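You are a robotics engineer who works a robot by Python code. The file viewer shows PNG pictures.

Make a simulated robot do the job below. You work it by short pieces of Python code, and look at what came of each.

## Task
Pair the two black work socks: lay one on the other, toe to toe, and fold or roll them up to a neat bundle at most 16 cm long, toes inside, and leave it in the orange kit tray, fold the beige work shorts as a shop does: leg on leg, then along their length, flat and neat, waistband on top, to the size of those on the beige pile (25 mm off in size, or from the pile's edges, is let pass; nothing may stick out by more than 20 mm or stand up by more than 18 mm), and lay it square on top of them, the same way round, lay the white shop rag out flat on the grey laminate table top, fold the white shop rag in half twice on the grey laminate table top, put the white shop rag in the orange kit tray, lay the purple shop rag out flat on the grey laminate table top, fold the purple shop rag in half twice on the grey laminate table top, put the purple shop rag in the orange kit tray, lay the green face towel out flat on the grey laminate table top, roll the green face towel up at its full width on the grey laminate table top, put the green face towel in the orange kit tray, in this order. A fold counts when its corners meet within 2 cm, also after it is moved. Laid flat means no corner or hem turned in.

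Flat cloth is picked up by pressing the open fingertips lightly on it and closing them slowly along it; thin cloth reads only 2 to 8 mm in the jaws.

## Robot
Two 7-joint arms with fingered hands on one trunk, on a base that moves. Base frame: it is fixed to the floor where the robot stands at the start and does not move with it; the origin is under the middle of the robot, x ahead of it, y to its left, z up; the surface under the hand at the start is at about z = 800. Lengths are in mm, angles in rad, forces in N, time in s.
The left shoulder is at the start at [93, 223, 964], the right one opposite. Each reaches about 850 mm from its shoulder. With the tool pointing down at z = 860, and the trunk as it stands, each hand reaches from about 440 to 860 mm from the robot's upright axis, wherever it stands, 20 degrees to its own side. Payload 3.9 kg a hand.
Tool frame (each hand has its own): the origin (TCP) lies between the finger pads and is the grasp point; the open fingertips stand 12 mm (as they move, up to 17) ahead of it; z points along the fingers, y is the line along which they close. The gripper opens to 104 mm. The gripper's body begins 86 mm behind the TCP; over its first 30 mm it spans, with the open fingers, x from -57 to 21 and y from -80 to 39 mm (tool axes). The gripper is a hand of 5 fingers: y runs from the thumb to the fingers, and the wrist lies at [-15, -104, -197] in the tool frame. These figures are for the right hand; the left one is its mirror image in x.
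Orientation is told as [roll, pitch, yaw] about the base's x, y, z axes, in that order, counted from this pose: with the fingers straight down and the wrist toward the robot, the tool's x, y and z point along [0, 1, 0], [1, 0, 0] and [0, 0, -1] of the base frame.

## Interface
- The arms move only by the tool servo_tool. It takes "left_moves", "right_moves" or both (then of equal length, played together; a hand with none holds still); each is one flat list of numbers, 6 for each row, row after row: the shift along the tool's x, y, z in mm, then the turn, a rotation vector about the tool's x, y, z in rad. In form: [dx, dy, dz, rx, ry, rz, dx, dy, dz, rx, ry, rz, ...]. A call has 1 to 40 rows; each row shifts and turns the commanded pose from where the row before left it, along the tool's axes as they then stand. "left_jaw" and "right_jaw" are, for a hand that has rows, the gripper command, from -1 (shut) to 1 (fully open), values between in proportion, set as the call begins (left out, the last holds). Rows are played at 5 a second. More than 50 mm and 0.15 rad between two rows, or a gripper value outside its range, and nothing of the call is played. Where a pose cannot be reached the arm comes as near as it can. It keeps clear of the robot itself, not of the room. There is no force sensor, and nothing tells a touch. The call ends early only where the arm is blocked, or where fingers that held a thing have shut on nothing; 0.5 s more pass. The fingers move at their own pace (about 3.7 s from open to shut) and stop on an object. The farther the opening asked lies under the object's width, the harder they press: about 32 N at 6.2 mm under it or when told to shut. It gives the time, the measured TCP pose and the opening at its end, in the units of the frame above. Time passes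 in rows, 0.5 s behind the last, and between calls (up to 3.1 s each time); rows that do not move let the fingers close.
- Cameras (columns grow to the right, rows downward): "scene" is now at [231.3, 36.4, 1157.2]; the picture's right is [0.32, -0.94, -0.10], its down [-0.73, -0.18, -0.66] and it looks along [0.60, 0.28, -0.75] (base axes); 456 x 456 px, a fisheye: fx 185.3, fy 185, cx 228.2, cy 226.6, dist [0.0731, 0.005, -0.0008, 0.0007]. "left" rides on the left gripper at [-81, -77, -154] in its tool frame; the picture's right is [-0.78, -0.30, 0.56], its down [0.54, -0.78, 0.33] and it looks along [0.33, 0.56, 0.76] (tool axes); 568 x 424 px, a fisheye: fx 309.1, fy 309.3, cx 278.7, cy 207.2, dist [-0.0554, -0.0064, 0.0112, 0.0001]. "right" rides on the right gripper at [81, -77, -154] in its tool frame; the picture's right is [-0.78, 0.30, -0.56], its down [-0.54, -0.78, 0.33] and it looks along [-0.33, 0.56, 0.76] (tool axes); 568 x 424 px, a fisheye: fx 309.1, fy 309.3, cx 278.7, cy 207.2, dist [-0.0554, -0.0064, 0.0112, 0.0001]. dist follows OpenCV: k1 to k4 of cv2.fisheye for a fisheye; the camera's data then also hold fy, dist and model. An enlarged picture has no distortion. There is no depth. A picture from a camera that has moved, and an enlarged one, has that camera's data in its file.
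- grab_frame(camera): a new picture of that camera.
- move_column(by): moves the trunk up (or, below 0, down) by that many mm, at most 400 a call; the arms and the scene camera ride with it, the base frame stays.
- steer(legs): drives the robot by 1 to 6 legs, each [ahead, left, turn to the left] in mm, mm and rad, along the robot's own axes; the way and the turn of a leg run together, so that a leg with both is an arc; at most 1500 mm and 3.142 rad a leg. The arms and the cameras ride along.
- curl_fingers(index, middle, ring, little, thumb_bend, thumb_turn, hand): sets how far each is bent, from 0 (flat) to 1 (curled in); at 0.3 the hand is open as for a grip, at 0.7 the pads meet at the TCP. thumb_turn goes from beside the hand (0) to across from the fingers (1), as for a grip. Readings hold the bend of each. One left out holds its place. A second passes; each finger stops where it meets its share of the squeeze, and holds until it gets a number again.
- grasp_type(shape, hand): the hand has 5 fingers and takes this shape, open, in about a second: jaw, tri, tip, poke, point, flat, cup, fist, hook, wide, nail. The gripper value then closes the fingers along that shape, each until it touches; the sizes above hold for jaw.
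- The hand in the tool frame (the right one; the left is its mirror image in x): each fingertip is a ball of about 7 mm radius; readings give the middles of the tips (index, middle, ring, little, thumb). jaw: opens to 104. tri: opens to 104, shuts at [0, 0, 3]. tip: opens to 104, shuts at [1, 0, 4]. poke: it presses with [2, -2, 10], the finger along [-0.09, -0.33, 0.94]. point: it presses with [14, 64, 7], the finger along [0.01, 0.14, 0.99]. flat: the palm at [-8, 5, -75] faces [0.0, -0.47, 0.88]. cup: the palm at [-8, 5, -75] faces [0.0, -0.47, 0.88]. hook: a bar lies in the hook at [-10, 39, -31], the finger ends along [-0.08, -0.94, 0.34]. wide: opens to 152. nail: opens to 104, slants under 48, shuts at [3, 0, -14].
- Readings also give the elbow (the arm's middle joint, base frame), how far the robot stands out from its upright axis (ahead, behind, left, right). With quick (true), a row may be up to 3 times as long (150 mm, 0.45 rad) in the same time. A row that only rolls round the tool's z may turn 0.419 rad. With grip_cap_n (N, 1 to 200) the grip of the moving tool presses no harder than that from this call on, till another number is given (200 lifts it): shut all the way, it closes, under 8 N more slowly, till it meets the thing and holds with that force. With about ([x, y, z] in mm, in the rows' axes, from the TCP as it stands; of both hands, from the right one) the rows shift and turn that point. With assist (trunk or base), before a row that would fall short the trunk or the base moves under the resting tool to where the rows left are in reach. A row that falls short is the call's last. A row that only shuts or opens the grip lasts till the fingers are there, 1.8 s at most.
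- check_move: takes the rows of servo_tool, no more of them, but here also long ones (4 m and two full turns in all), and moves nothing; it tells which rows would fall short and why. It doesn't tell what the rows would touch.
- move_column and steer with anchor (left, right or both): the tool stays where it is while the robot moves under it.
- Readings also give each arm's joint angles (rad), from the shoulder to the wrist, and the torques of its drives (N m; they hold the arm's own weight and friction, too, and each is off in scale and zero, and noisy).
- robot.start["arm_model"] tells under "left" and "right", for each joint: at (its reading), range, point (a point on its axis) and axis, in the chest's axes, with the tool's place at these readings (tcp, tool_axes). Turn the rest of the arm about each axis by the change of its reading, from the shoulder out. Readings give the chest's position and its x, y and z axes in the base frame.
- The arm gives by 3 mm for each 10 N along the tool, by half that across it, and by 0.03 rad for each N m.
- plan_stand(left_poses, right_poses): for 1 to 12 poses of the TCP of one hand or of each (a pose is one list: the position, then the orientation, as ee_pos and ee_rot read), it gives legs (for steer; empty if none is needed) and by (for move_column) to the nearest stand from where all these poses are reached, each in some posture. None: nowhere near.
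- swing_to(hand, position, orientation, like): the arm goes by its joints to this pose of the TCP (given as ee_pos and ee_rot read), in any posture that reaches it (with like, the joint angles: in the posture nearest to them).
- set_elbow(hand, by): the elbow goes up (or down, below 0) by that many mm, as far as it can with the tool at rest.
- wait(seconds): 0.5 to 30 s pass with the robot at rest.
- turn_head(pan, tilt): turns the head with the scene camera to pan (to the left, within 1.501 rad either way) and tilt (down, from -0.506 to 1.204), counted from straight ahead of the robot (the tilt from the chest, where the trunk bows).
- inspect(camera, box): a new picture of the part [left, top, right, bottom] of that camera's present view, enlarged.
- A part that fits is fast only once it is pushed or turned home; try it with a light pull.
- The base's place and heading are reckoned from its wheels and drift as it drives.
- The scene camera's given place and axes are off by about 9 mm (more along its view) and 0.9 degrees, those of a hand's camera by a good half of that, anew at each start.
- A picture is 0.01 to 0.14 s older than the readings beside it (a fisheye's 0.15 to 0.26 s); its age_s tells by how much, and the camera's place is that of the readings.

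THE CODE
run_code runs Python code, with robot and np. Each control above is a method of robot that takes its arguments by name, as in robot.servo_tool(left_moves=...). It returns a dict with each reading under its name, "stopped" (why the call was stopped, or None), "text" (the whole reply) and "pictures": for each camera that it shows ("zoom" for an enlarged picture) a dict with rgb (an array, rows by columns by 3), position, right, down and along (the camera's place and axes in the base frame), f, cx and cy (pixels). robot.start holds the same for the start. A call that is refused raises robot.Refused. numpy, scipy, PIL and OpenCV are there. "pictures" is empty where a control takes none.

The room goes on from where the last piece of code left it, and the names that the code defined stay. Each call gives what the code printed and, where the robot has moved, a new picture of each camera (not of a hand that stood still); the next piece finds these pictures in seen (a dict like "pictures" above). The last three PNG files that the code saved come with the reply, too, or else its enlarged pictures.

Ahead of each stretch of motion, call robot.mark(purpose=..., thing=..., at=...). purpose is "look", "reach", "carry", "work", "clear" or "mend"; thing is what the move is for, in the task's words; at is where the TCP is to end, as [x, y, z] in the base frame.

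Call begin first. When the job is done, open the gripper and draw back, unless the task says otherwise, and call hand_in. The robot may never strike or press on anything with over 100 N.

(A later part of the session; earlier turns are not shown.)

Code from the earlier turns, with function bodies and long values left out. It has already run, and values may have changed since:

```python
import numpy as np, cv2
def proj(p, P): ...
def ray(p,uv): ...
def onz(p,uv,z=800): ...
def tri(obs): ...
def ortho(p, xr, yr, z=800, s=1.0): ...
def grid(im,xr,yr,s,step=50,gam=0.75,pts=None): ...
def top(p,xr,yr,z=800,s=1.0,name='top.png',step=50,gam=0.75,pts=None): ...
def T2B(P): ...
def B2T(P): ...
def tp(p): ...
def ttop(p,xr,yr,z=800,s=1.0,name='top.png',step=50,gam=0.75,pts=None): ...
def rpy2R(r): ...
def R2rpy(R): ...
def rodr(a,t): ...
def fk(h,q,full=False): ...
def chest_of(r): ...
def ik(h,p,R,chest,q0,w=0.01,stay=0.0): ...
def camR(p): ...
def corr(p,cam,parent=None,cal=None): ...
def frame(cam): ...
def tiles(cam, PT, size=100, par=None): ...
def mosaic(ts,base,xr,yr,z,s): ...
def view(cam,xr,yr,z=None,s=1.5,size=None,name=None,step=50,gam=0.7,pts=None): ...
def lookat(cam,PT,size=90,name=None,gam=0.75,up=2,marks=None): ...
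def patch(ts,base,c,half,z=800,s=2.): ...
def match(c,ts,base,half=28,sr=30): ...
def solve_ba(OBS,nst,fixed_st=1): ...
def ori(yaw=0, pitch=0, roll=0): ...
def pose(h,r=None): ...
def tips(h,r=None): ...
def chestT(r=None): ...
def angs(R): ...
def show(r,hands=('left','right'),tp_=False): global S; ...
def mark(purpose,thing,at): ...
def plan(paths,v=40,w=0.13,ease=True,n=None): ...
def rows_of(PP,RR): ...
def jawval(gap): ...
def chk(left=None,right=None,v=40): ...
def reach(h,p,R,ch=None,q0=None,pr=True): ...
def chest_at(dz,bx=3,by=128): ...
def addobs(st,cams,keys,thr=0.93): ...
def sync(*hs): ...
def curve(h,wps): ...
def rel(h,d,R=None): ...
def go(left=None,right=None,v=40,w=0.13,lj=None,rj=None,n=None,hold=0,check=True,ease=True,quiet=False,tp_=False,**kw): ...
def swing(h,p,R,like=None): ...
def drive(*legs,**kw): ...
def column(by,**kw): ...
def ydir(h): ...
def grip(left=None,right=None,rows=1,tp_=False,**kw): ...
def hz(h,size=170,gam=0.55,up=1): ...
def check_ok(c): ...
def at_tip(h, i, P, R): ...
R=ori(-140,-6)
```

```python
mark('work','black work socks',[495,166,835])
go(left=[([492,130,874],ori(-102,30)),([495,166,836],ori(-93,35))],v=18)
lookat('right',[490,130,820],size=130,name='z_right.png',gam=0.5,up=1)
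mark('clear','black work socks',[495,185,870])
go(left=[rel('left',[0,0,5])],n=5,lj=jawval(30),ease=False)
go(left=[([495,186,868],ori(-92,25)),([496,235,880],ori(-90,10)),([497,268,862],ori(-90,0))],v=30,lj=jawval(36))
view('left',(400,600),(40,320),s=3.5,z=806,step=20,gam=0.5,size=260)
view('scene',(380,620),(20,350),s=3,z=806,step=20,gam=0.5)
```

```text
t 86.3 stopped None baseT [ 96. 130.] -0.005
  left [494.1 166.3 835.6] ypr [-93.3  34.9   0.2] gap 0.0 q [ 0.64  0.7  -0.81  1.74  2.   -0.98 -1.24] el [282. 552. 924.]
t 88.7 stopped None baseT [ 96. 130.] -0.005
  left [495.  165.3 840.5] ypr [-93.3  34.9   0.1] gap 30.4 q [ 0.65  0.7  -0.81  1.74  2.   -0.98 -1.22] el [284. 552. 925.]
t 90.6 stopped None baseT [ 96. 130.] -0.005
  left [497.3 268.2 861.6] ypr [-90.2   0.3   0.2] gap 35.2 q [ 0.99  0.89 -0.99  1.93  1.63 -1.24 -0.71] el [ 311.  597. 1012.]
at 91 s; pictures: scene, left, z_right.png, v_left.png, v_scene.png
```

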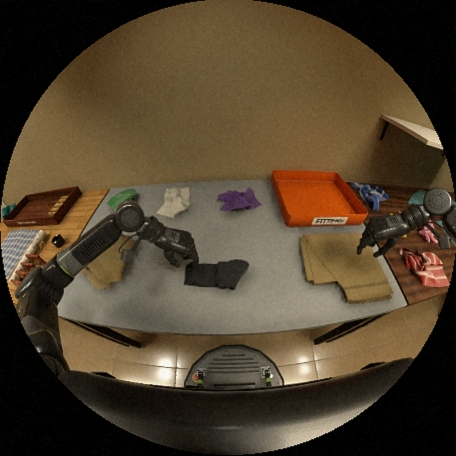

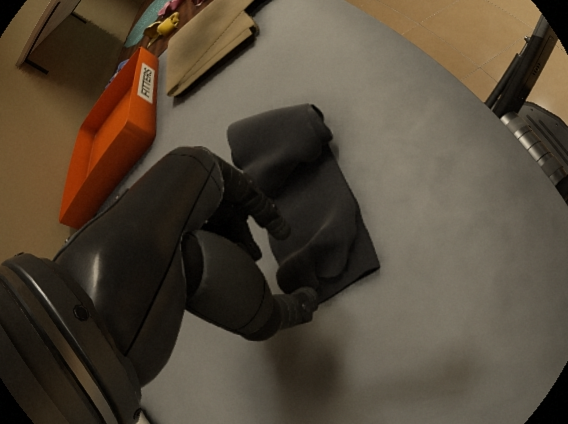

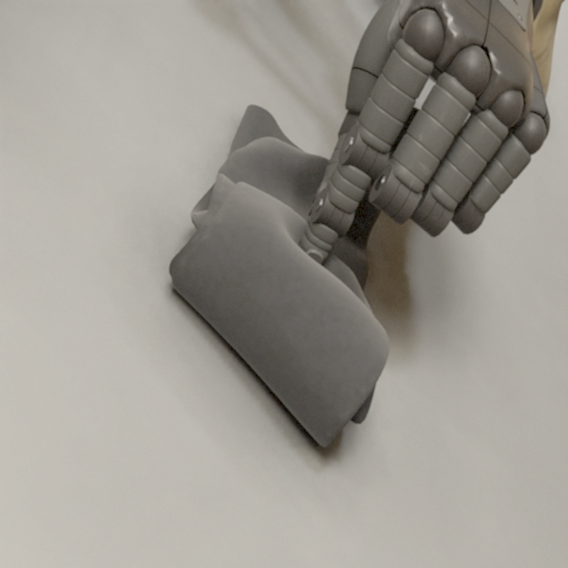

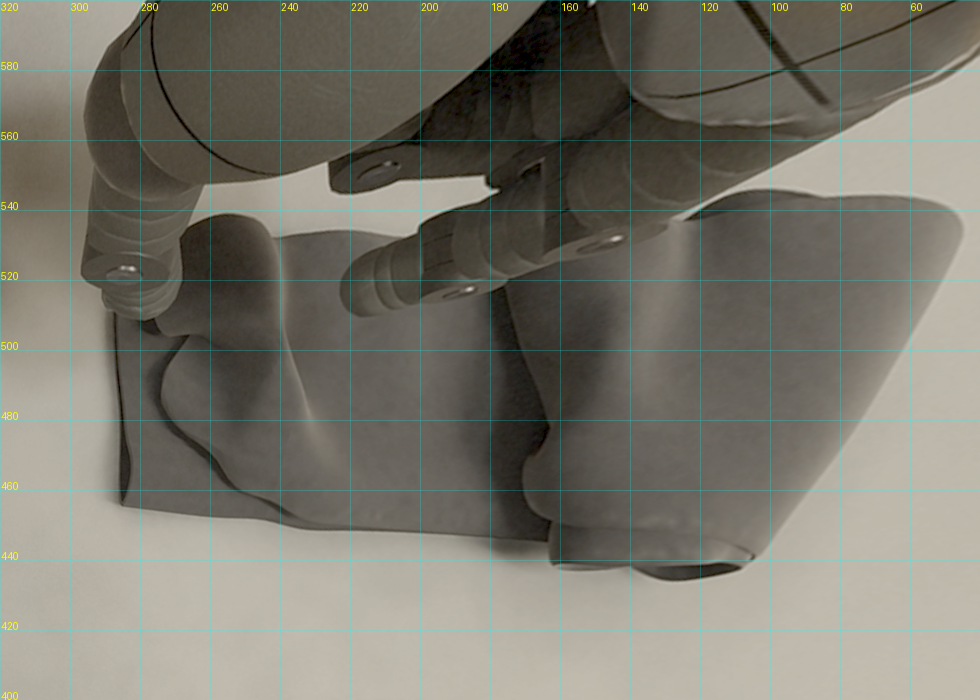

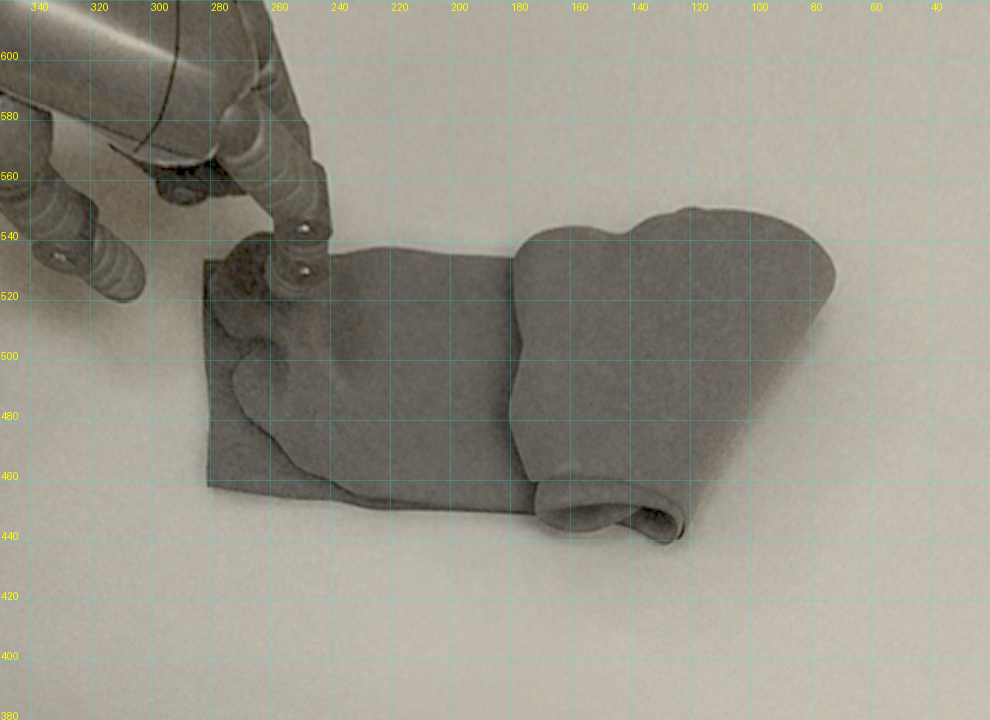

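```python
R=ori(-90,0)
mark('reach','black work socks',[495,262,812])
go(left=[([495,262,840],R),([495,262,810],R)],n=5,lj=jawval(50),tp_=True)
grip(left=-1,tp_=True)
hz('left')
mark('work','black work socks',[495,205,878])
go(left=[([495,250,845],ori(-90,-5)),([495,208,876],ori(-90,-15))],v=18)
lookat('scene',[490,200,840],size=76,name='z_scene.png',gam=0.5,up=2)
lookat('left',[490,200,840],size=220,name='z_left2.png',gam=0.5,up=1)
```

```text
t 92.0 stopped None baseT [ 96. 130.] -0.005
  left [495.1 260.4 813.6] ypr [-90.2   0.7   0.3] gap 48.2 q [ 0.91  0.86 -1.03  1.89  1.56 -1.16 -0.77] el [304. 590. 992.]
    tips [[-0.1, 31.0, 4.3], [8.5, -4.1, -47.2], [25.2, -6.6, -54.9], [36.0, -8.5, -61.4], [0.2, -32.7, 2.4]] bend [0.51, 0.93, 0.95, 0.96, 0.53, 1.0] tq [8.27, 3.49, 3.18, 2.25, -0.12, -0.18, -0.15]
    left stands off its aim by [ 0.1 -1.6  3.6]
t 95.9 stopped None baseT [ 96. 130.] -0.005
  left [495.5 259.8 813.6] ypr [-90.2   0.8   0.3] gap 5.0 q [ 0.91  0.86 -1.02  1.89  1.56 -1.16 -0.77] el [304. 590. 991.]
    tips [[0.4, 18.3, 2.7], [8.1, -2.6, -54.0], [25.0, -7.0, -61.1], [35.9, -7.1, -67.2], [-1.1, 1.6, 3.0]] bend [0.62, 0.97, 0.99, 1.0, 0.7, 1.0] tq [9.05, 3.76, 2.91, 1.73, -0.49, -0.47, -0.09]
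t 98.1 stopped None baseT [ 96. 130.] -0.005
  left [495.4 207.9 876. ] ypr [-90.1 -14.8   0.1] gap 5.0 q [ 1.19  0.62 -1.14  1.92  1.42 -1.47 -0.37] el [ 383.  526. 1022.]
at 98 s; pictures: scene, left, z_left.png, z_scene.png, z_left2.png
```

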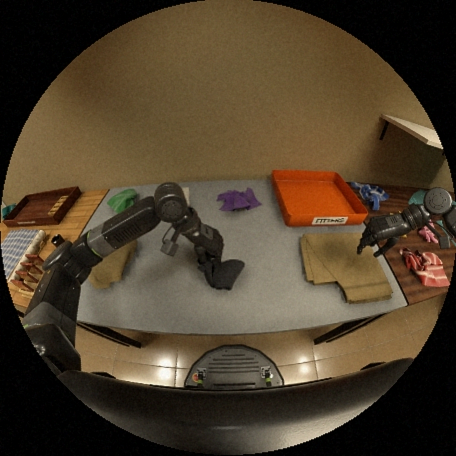

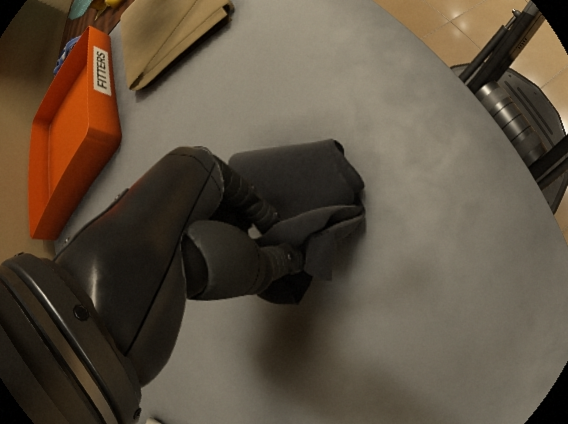

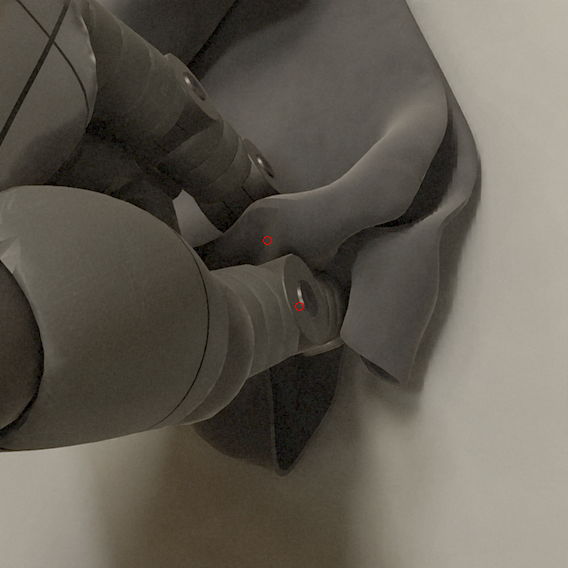

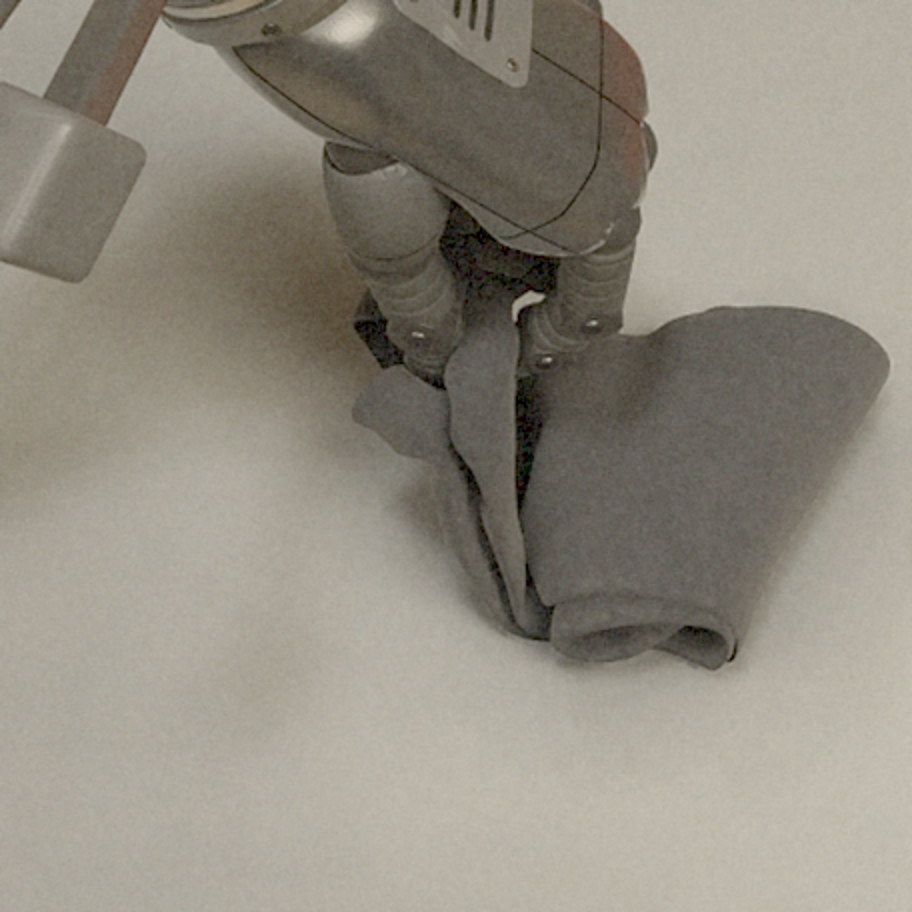

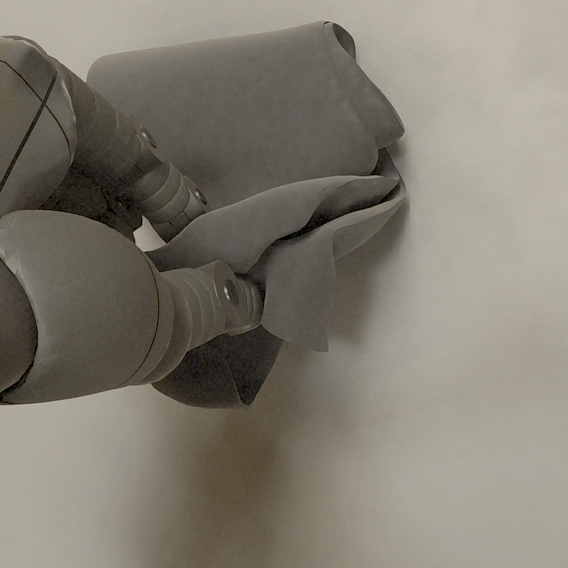

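```python
mark('work','black work socks',[495,168,856])
go(left=[([495,186,872],ori(-90,-15)),([495,166,856],ori(-90,-5))],v=12)
lookat('scene',[490,160,840],size=76,name='z_scene0.png',gam=0.5,up=1)
go(left=[([495,160,858],ori(-90,8))],n=6,lj=jawval(30),ease=False,tp_=True)
R=ori(-90,12)
go(left=[at_tip('left',4,[495,160,848],R),at_tip('left',4,[495,128,846],R),at_tip('left',4,[495,112,875],R),([495,150,920],ori(-90,5))],v=18)
view('scene',(380,620),(20,350),s=3,z=820,step=20,gam=0.5)
lookat('left',[490,150,830],size=200,name='z_left2.png',gam=0.5,up=1)
```

```text
t 99.6 stopped None baseT [ 96. 130.] -0.005
  left [494.7 165.4 855.8] ypr [-90.3  -5.    0.3] gap 5.0 q [ 1.09  0.58 -1.12  1.9   1.39 -1.31 -0.41] el [375. 517. 994.]
t 101.4 stopped None baseT [ 96. 130.] -0.005
  left [495.4 160.2 858.1] ypr [-90.2   8.    0.3] gap 30.7 q [ 0.97  0.66 -1.02  1.91  1.5  -1.13 -0.57] el [346. 539. 975.]
    tips [[0.2, 22.1, 3.7], [9.1, -4.1, -46.7], [25.5, -7.3, -54.6], [35.7, -7.5, -62.1], [-0.4, -22.9, 2.3]] bend [0.58, 0.93, 0.95, 0.96, 0.58, 1.0] tq [12.26, 1.85, 5.69, 3.63, 0.57, 1.16, -0.05]
t 103.9 stopped None baseT [ 96. 130.] -0.005
  left [495.1 150.1 920.1] ypr [-90.2   5.3   0. ] gap 30.8 q [ 1.12  0.61 -1.    1.94  1.54 -1.26 -0.42] el [ 375.  525. 1006.]
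at 104 s; pictures: scene, left, z_scene0.png, v_scene.png, z_left2.png
```

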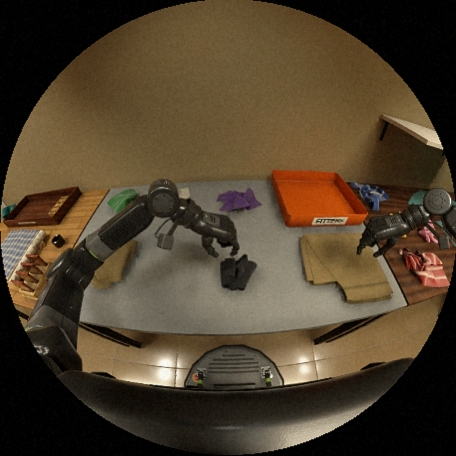

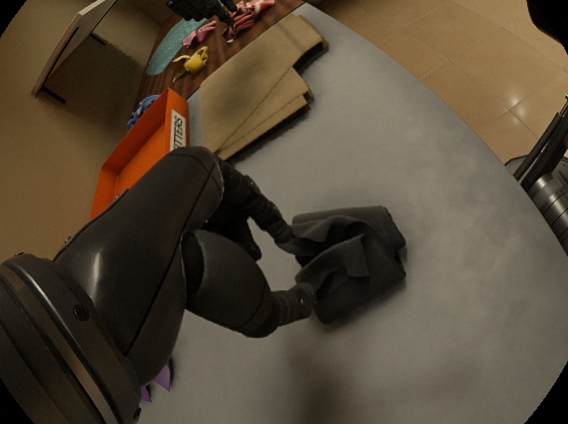

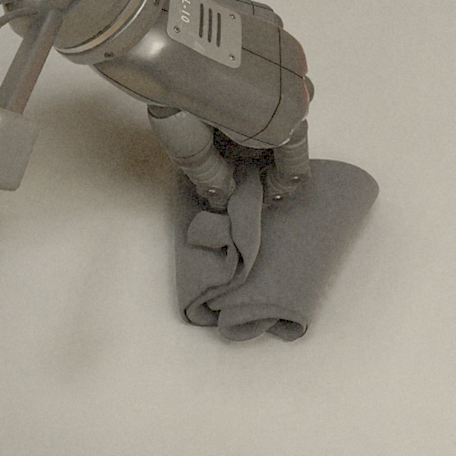

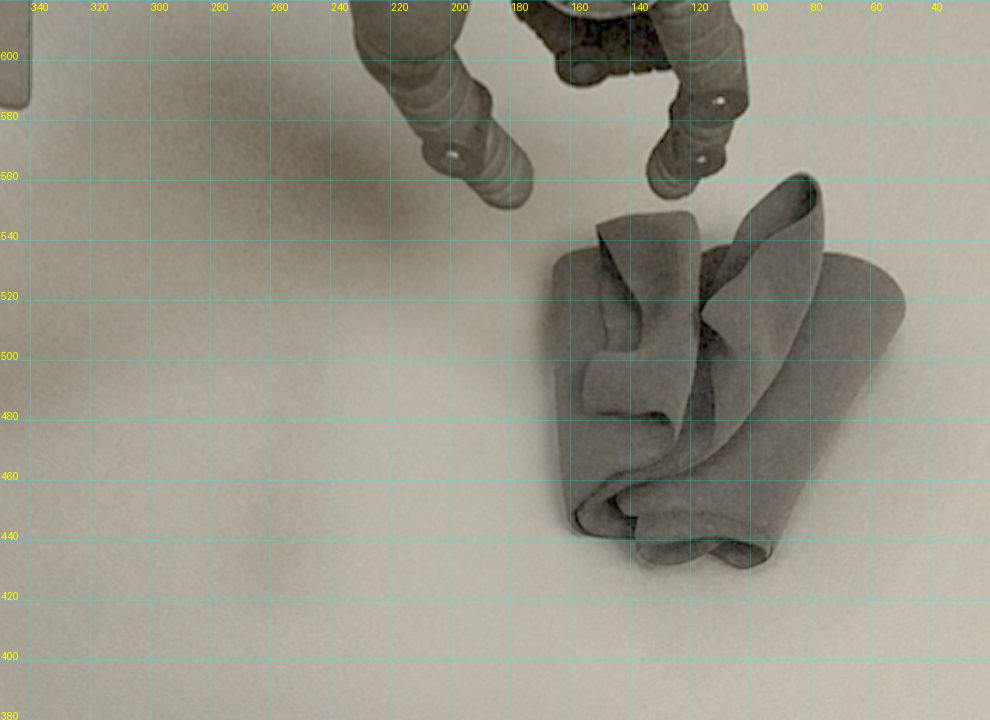

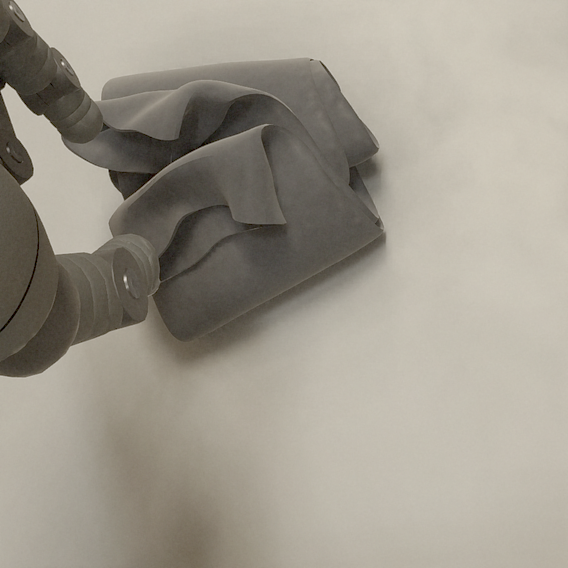

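```python
qs=lookat('scene',[490,115,830],size=76,name='a.png',gam=0.5,up=2)
ql=lookat('left',[490,115,830],size=150,name='b.png',gam=0.5,up=2)
qr=lookat('right',[490,115,830],size=110,name='c.png',gam=0.5,up=2)
```

```text
at 104 s; pictures: a.png, b.png, c.png
```

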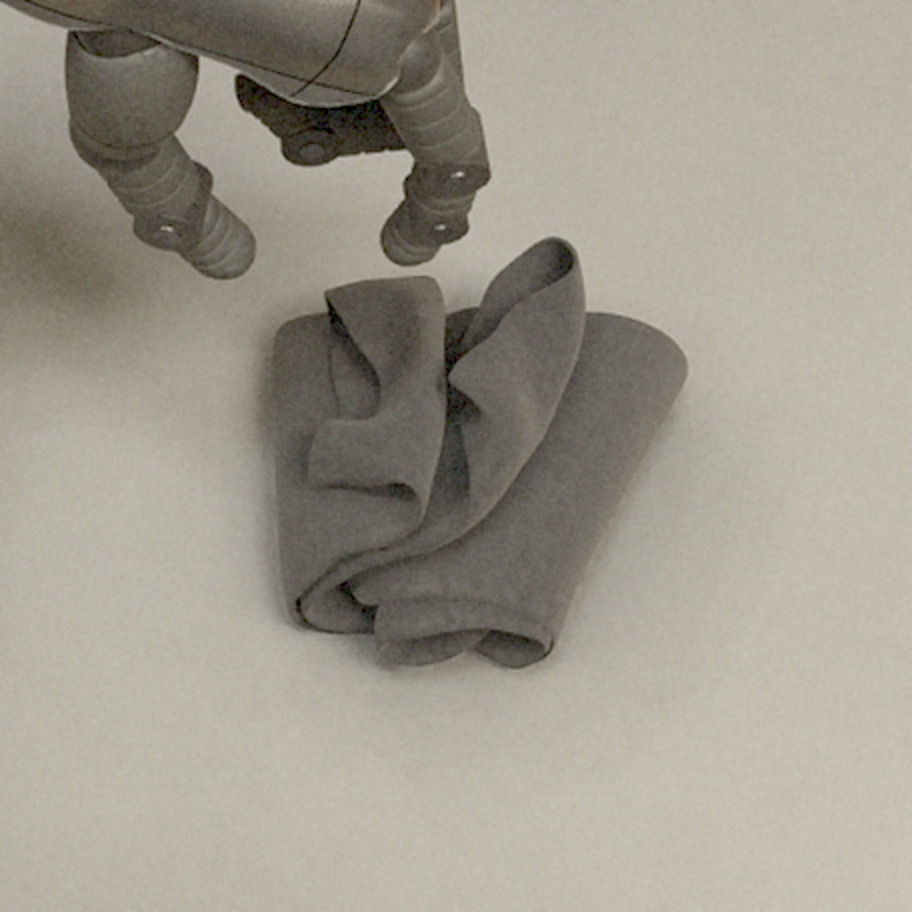

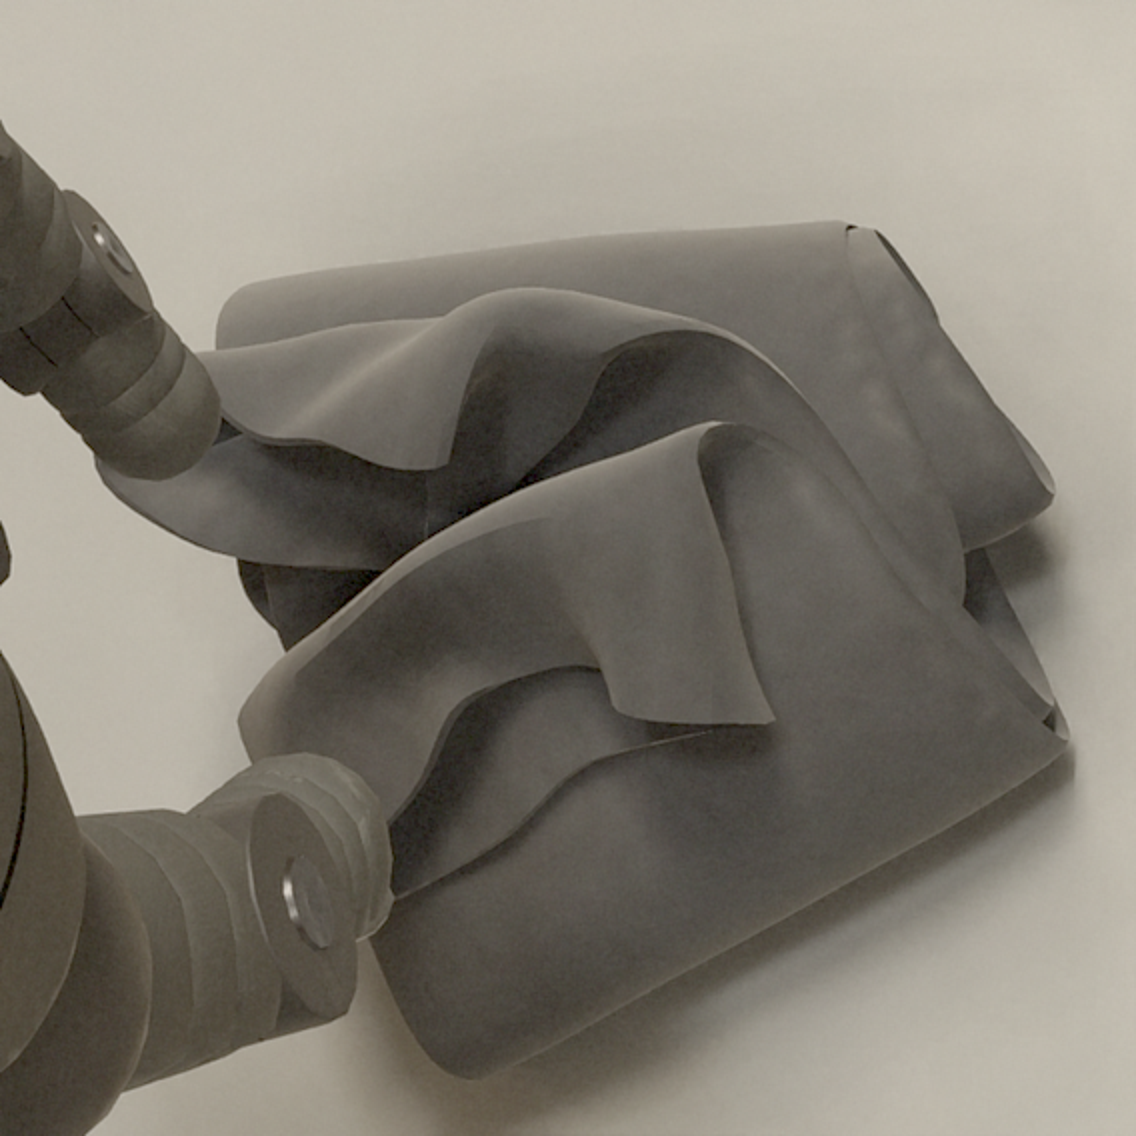

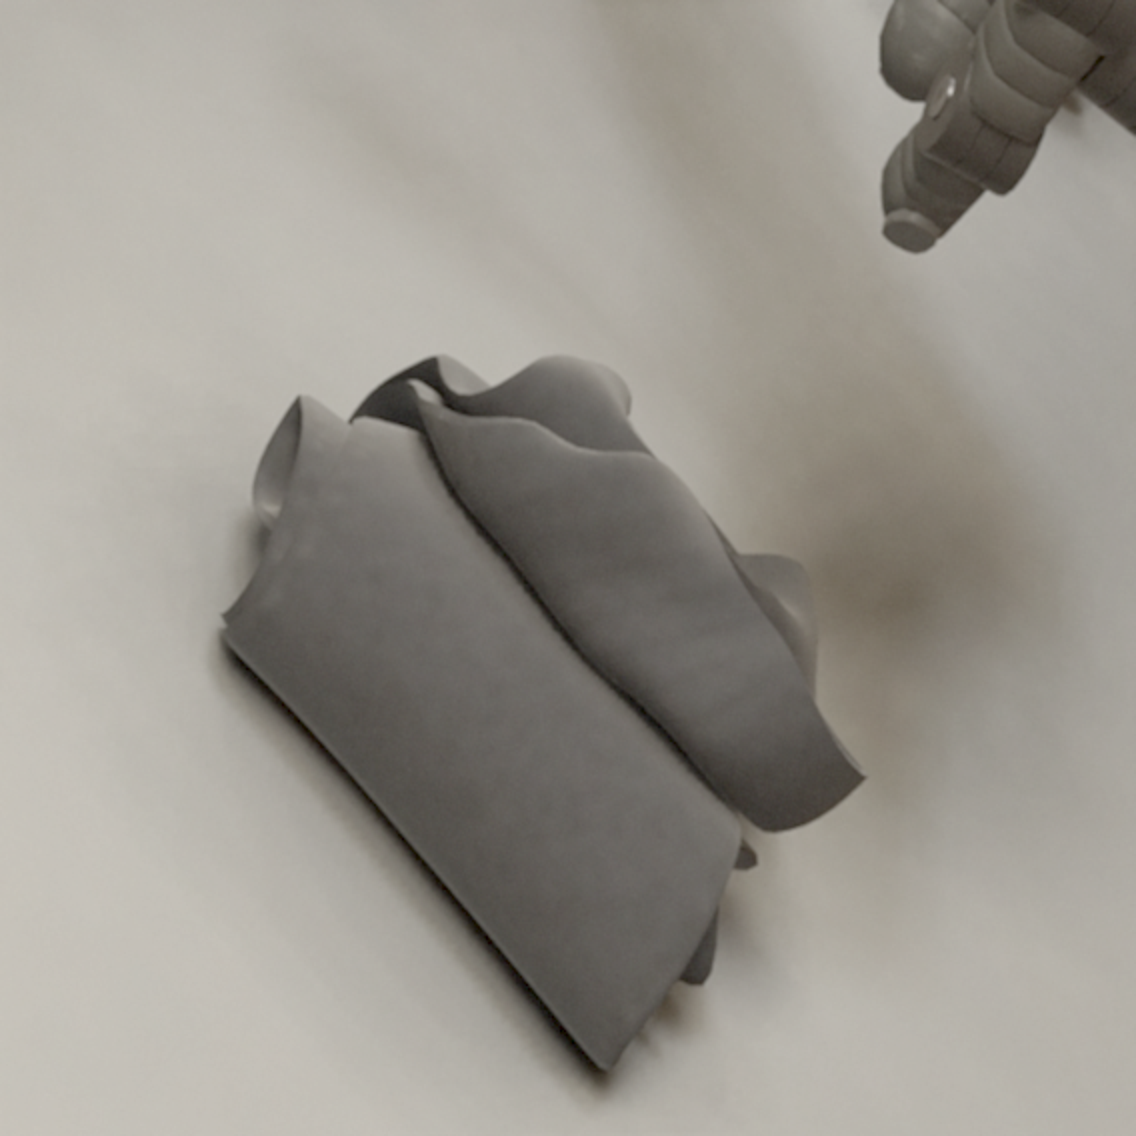

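```python
def T3(*obs):
    X,e=tri(obs); print(X.round(1),np.round(e,1)); return X
T3((qs,(310,486)),(ql,(773,721)))
T3((qs,(450,376)),(ql,(445,466)))
T3((qs,(420,490)),(ql,(705,430)))
T3((qs,(322,423)),(ql,(617,708)))
T3((qs,(375,415)),(ql,(600,668)))
T3((qs,(298,603)),(ql,(1055,710)))
T3((qs,(376,606)),(ql,(965,550)),(qr,(350,422)))
T3((qs,(553,237)),(qr,(866,776)))
```

```text
[469.3 154.9 842.1] [1.2 1.2]
[486.8 118.  863.9] [2.1 2.1]
[459.1 126.8 856.3] [2. 2.]
[480.8 150.9 855. ] [0.6 0.6]
[486.9 138.6 842.9] [3.5 3.5]
[445.7 159.8 822.3] [2.7 2.7]
[444.5 139.3 822.7] [2.3 1.9 0.5]
[535.3  86.7 857.4] [0.8 0.8]
at 104 s; pictures: none, as the robot has not moved
```

```python
R=ori(-88,15); th=lambda x,y,z: at_tip('left',4,[x,y,z],R)
mark('work','black work socks',th(498,50,849)[0])
go(left=[th(497,134,880),th(497,122,862),th(499,95,857),th(503,52,849),th(503,48,880),th(495,150,895),th(488,176,870)],v=20)
qs=lookat('scene',[490,115,830],size=76,name='a.png',gam=0.5,up=2)
ql=lookat('left',[490,115,830],size=170,name='b.png',gam=0.5,up=2)
```

```text
t 108.1 stopped None baseT [ 96. 130.] -0.005
  left [488.4 154.  877.7] ypr [-88.1  15.2   0.1] gap 30.8 q [ 0.9   0.7  -0.95  1.97  1.55 -1.05 -0.57] el [331. 550. 967.]
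at 108 s; pictures: scene, left, a.png, b.png
```

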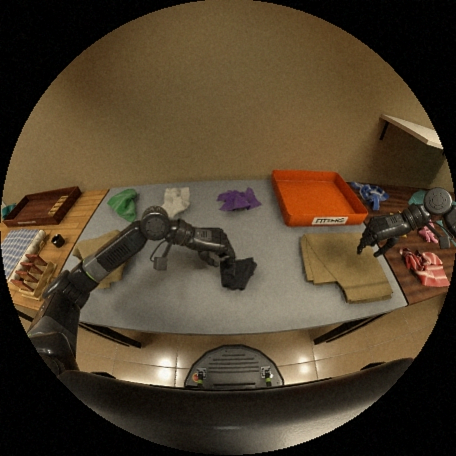

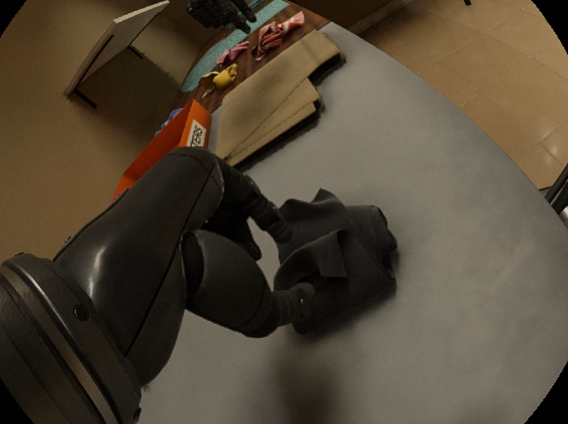

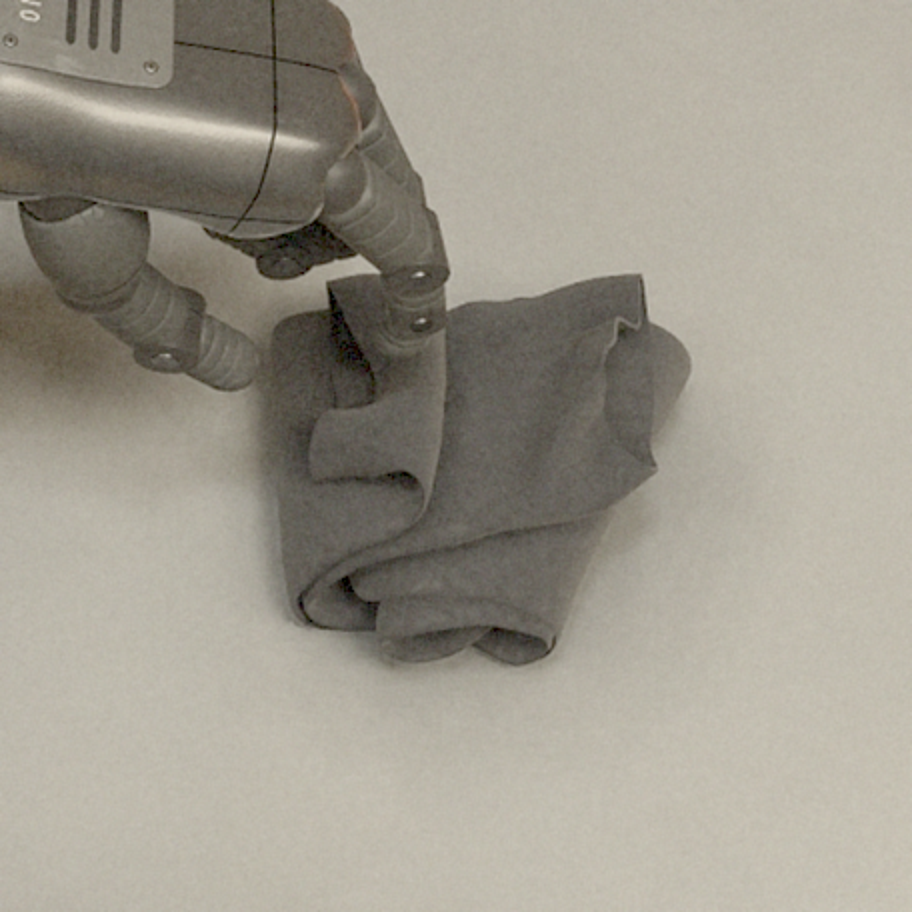

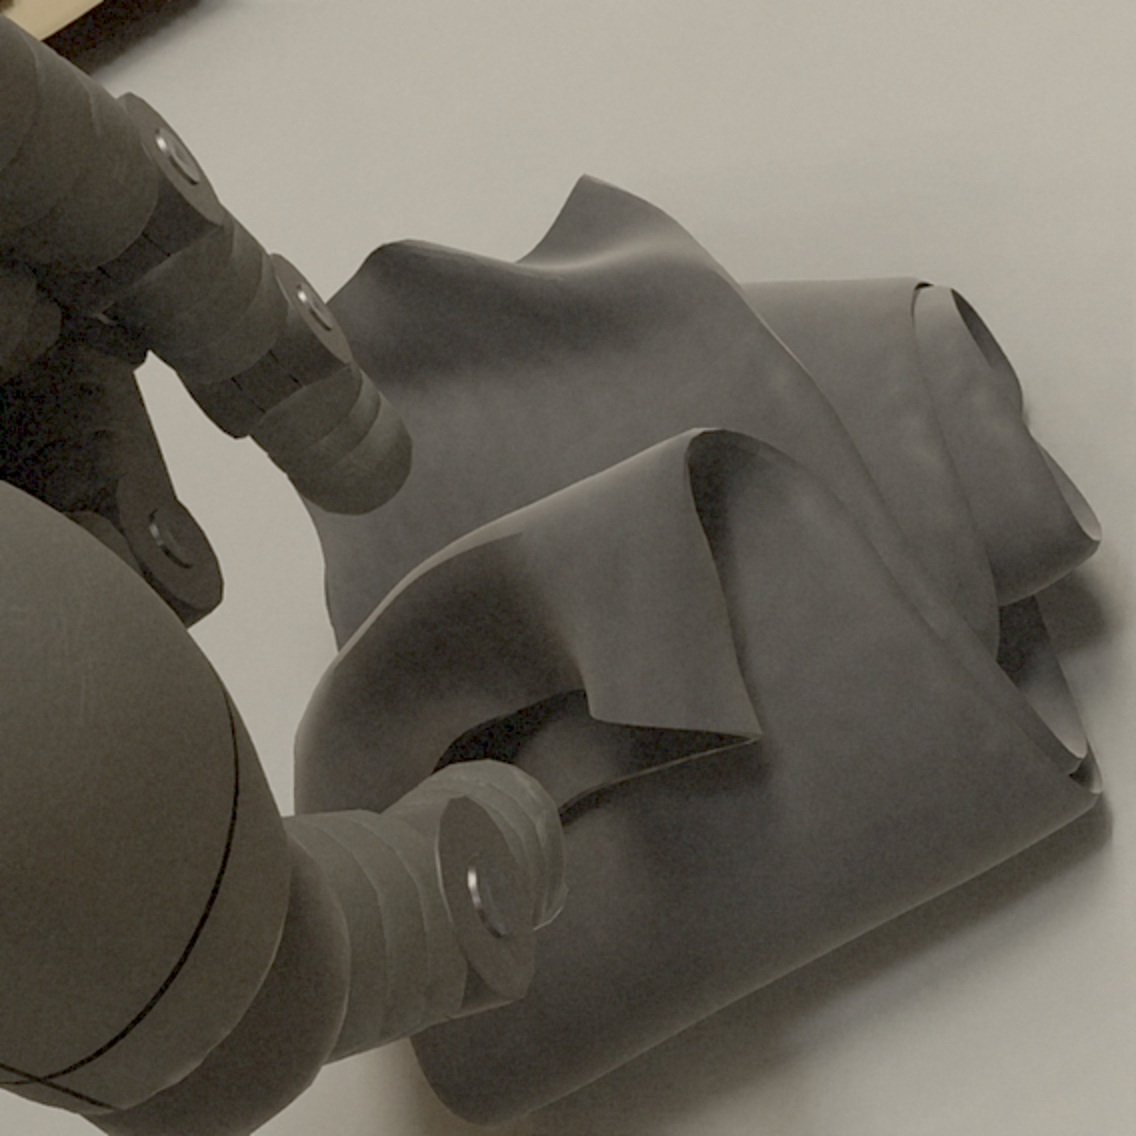

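```python
R=ori(-88,28); th=lambda x,y,z: at_tip('left',4,[x,y,z],R)
mark('work','black work socks',th(497,60,853)[0])
go(left=[th(491,168,847),th(492,146,847),th(493,124,862),th(495,95,859),th(498,58,853),th(498,55,885),([495,150,930],ori(-88,10))],v=18)
qs=lookat('scene',[490,115,830],size=76,name='a.png',gam=0.5,up=2)
ql=lookat('left',[490,115,830],size=170,name='b.png',gam=0.5,up=1)
```

```text
t 112.1 stopped None baseT [ 96. 130.] -0.005
  left [494.5 150.3 929.9] ypr [-88.4  10.3   0.2] gap 30.8 q [ 1.08  0.65 -0.95  1.97  1.56 -1.19 -0.42] el [365. 537. 999.]
at 112 s; pictures: scene, left, a.png, b.png
```

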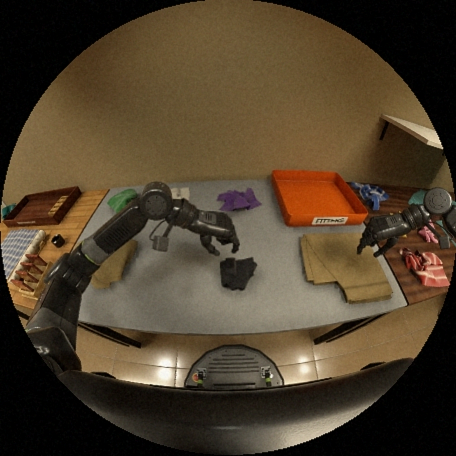

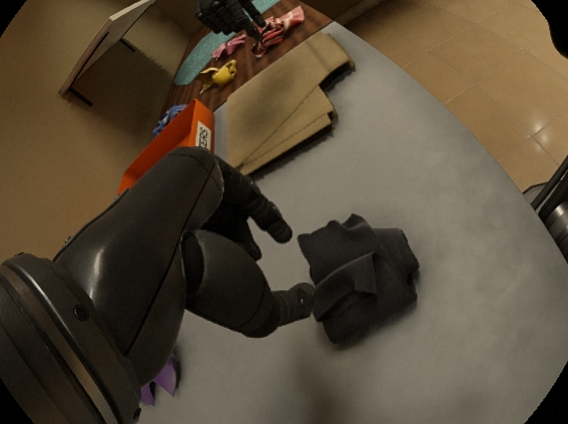

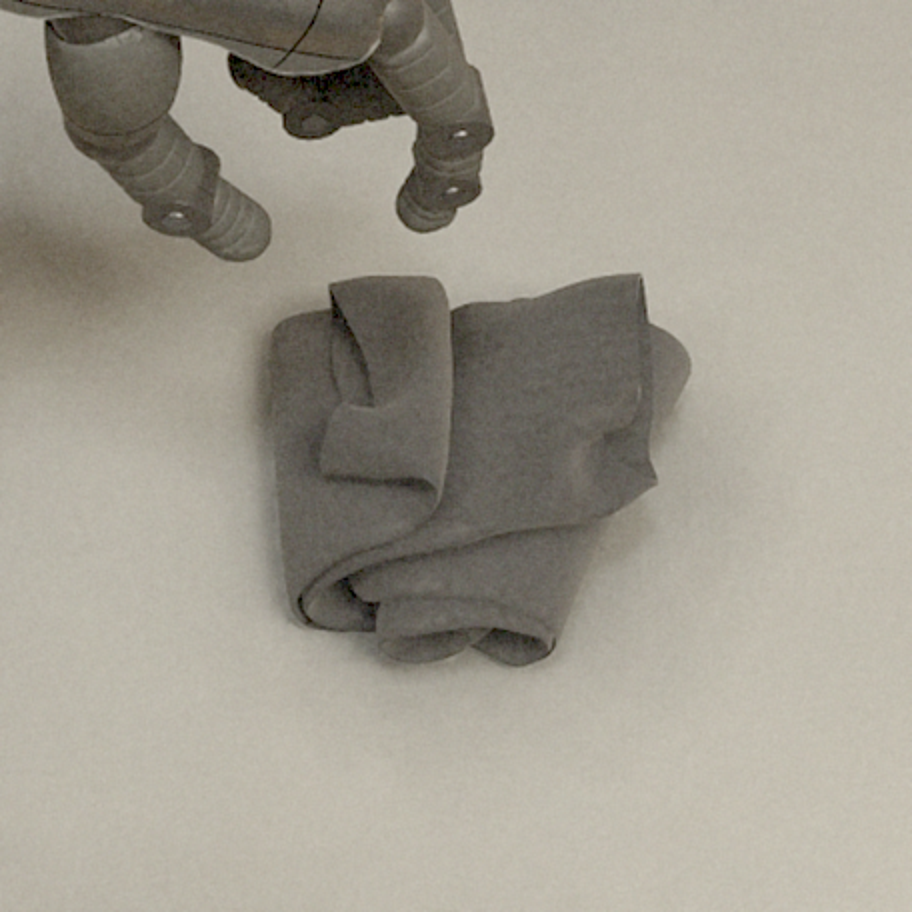

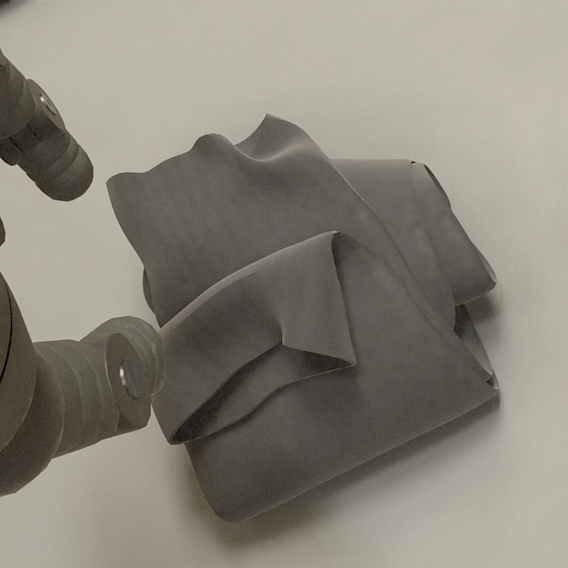

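```python
T3((qs,(322,473)),(ql,(355,364)))
T3((qs,(331,285)),(ql,(177,441)))
T3((qs,(343,404)),(ql,(283,343)))
T3((qs,(438,483)),(ql,(335,233)))
T3((qs,(641,275)),(ql,(108,180)))
T3((qs,(657,484)),(ql,(268,114)))
```

```text
[477.  154.1 827.7] [4.3 4.3]
[541.  150.9 820.1] [4.3 4.3]
[489.  147.3 843.2] [3.7 3.7]
[464.2 123.7 843.3] [5. 5.]
[531.   62.3 838. ] [3.5 3.5]
[470.7  64.7 828.3] [4.6 4.6]
at 112 s; pictures: none, as the robot has not moved
```

```python
S=robot.wait(seconds=0.5) if False else S
FT={}
for h in('left','right'):
    t=tips(h); FT[h]=lookat(h,t[[0,4]].mean(0),size=130,marks=[t[0],t[4]],name=f'z_{h}.png',gam=0.45,up=2); print(h,(proj(FT[h],t[[0,4]])).round(), FT[h]['f']*7/np.linalg.norm(t[[0,4]]-FT[h]['position'],axis=1))
t=tips('left'); FT['s']=lookat('scene',t[[0,4]].mean(0),size=76,marks=[t[0],t[4]],name='z_scene.png',gam=0.45,up=2); print(proj(FT['s'],t[[0,4]]).round(),FT['s']['f']*7/np.linalg.norm(t[[0,4]]-FT['s']['position'],axis=1))
```

```text
left [[479. 304.]
 [664. 826.]] [86.62 95.42]
right [[699. 236.]
 [447. 921.]] [85.78 96.12]
[[567. 431.]
 [375. 459.]] [30.27 29.91]
at 112 s; pictures: z_left.png, z_right.png, z_scene.png
```

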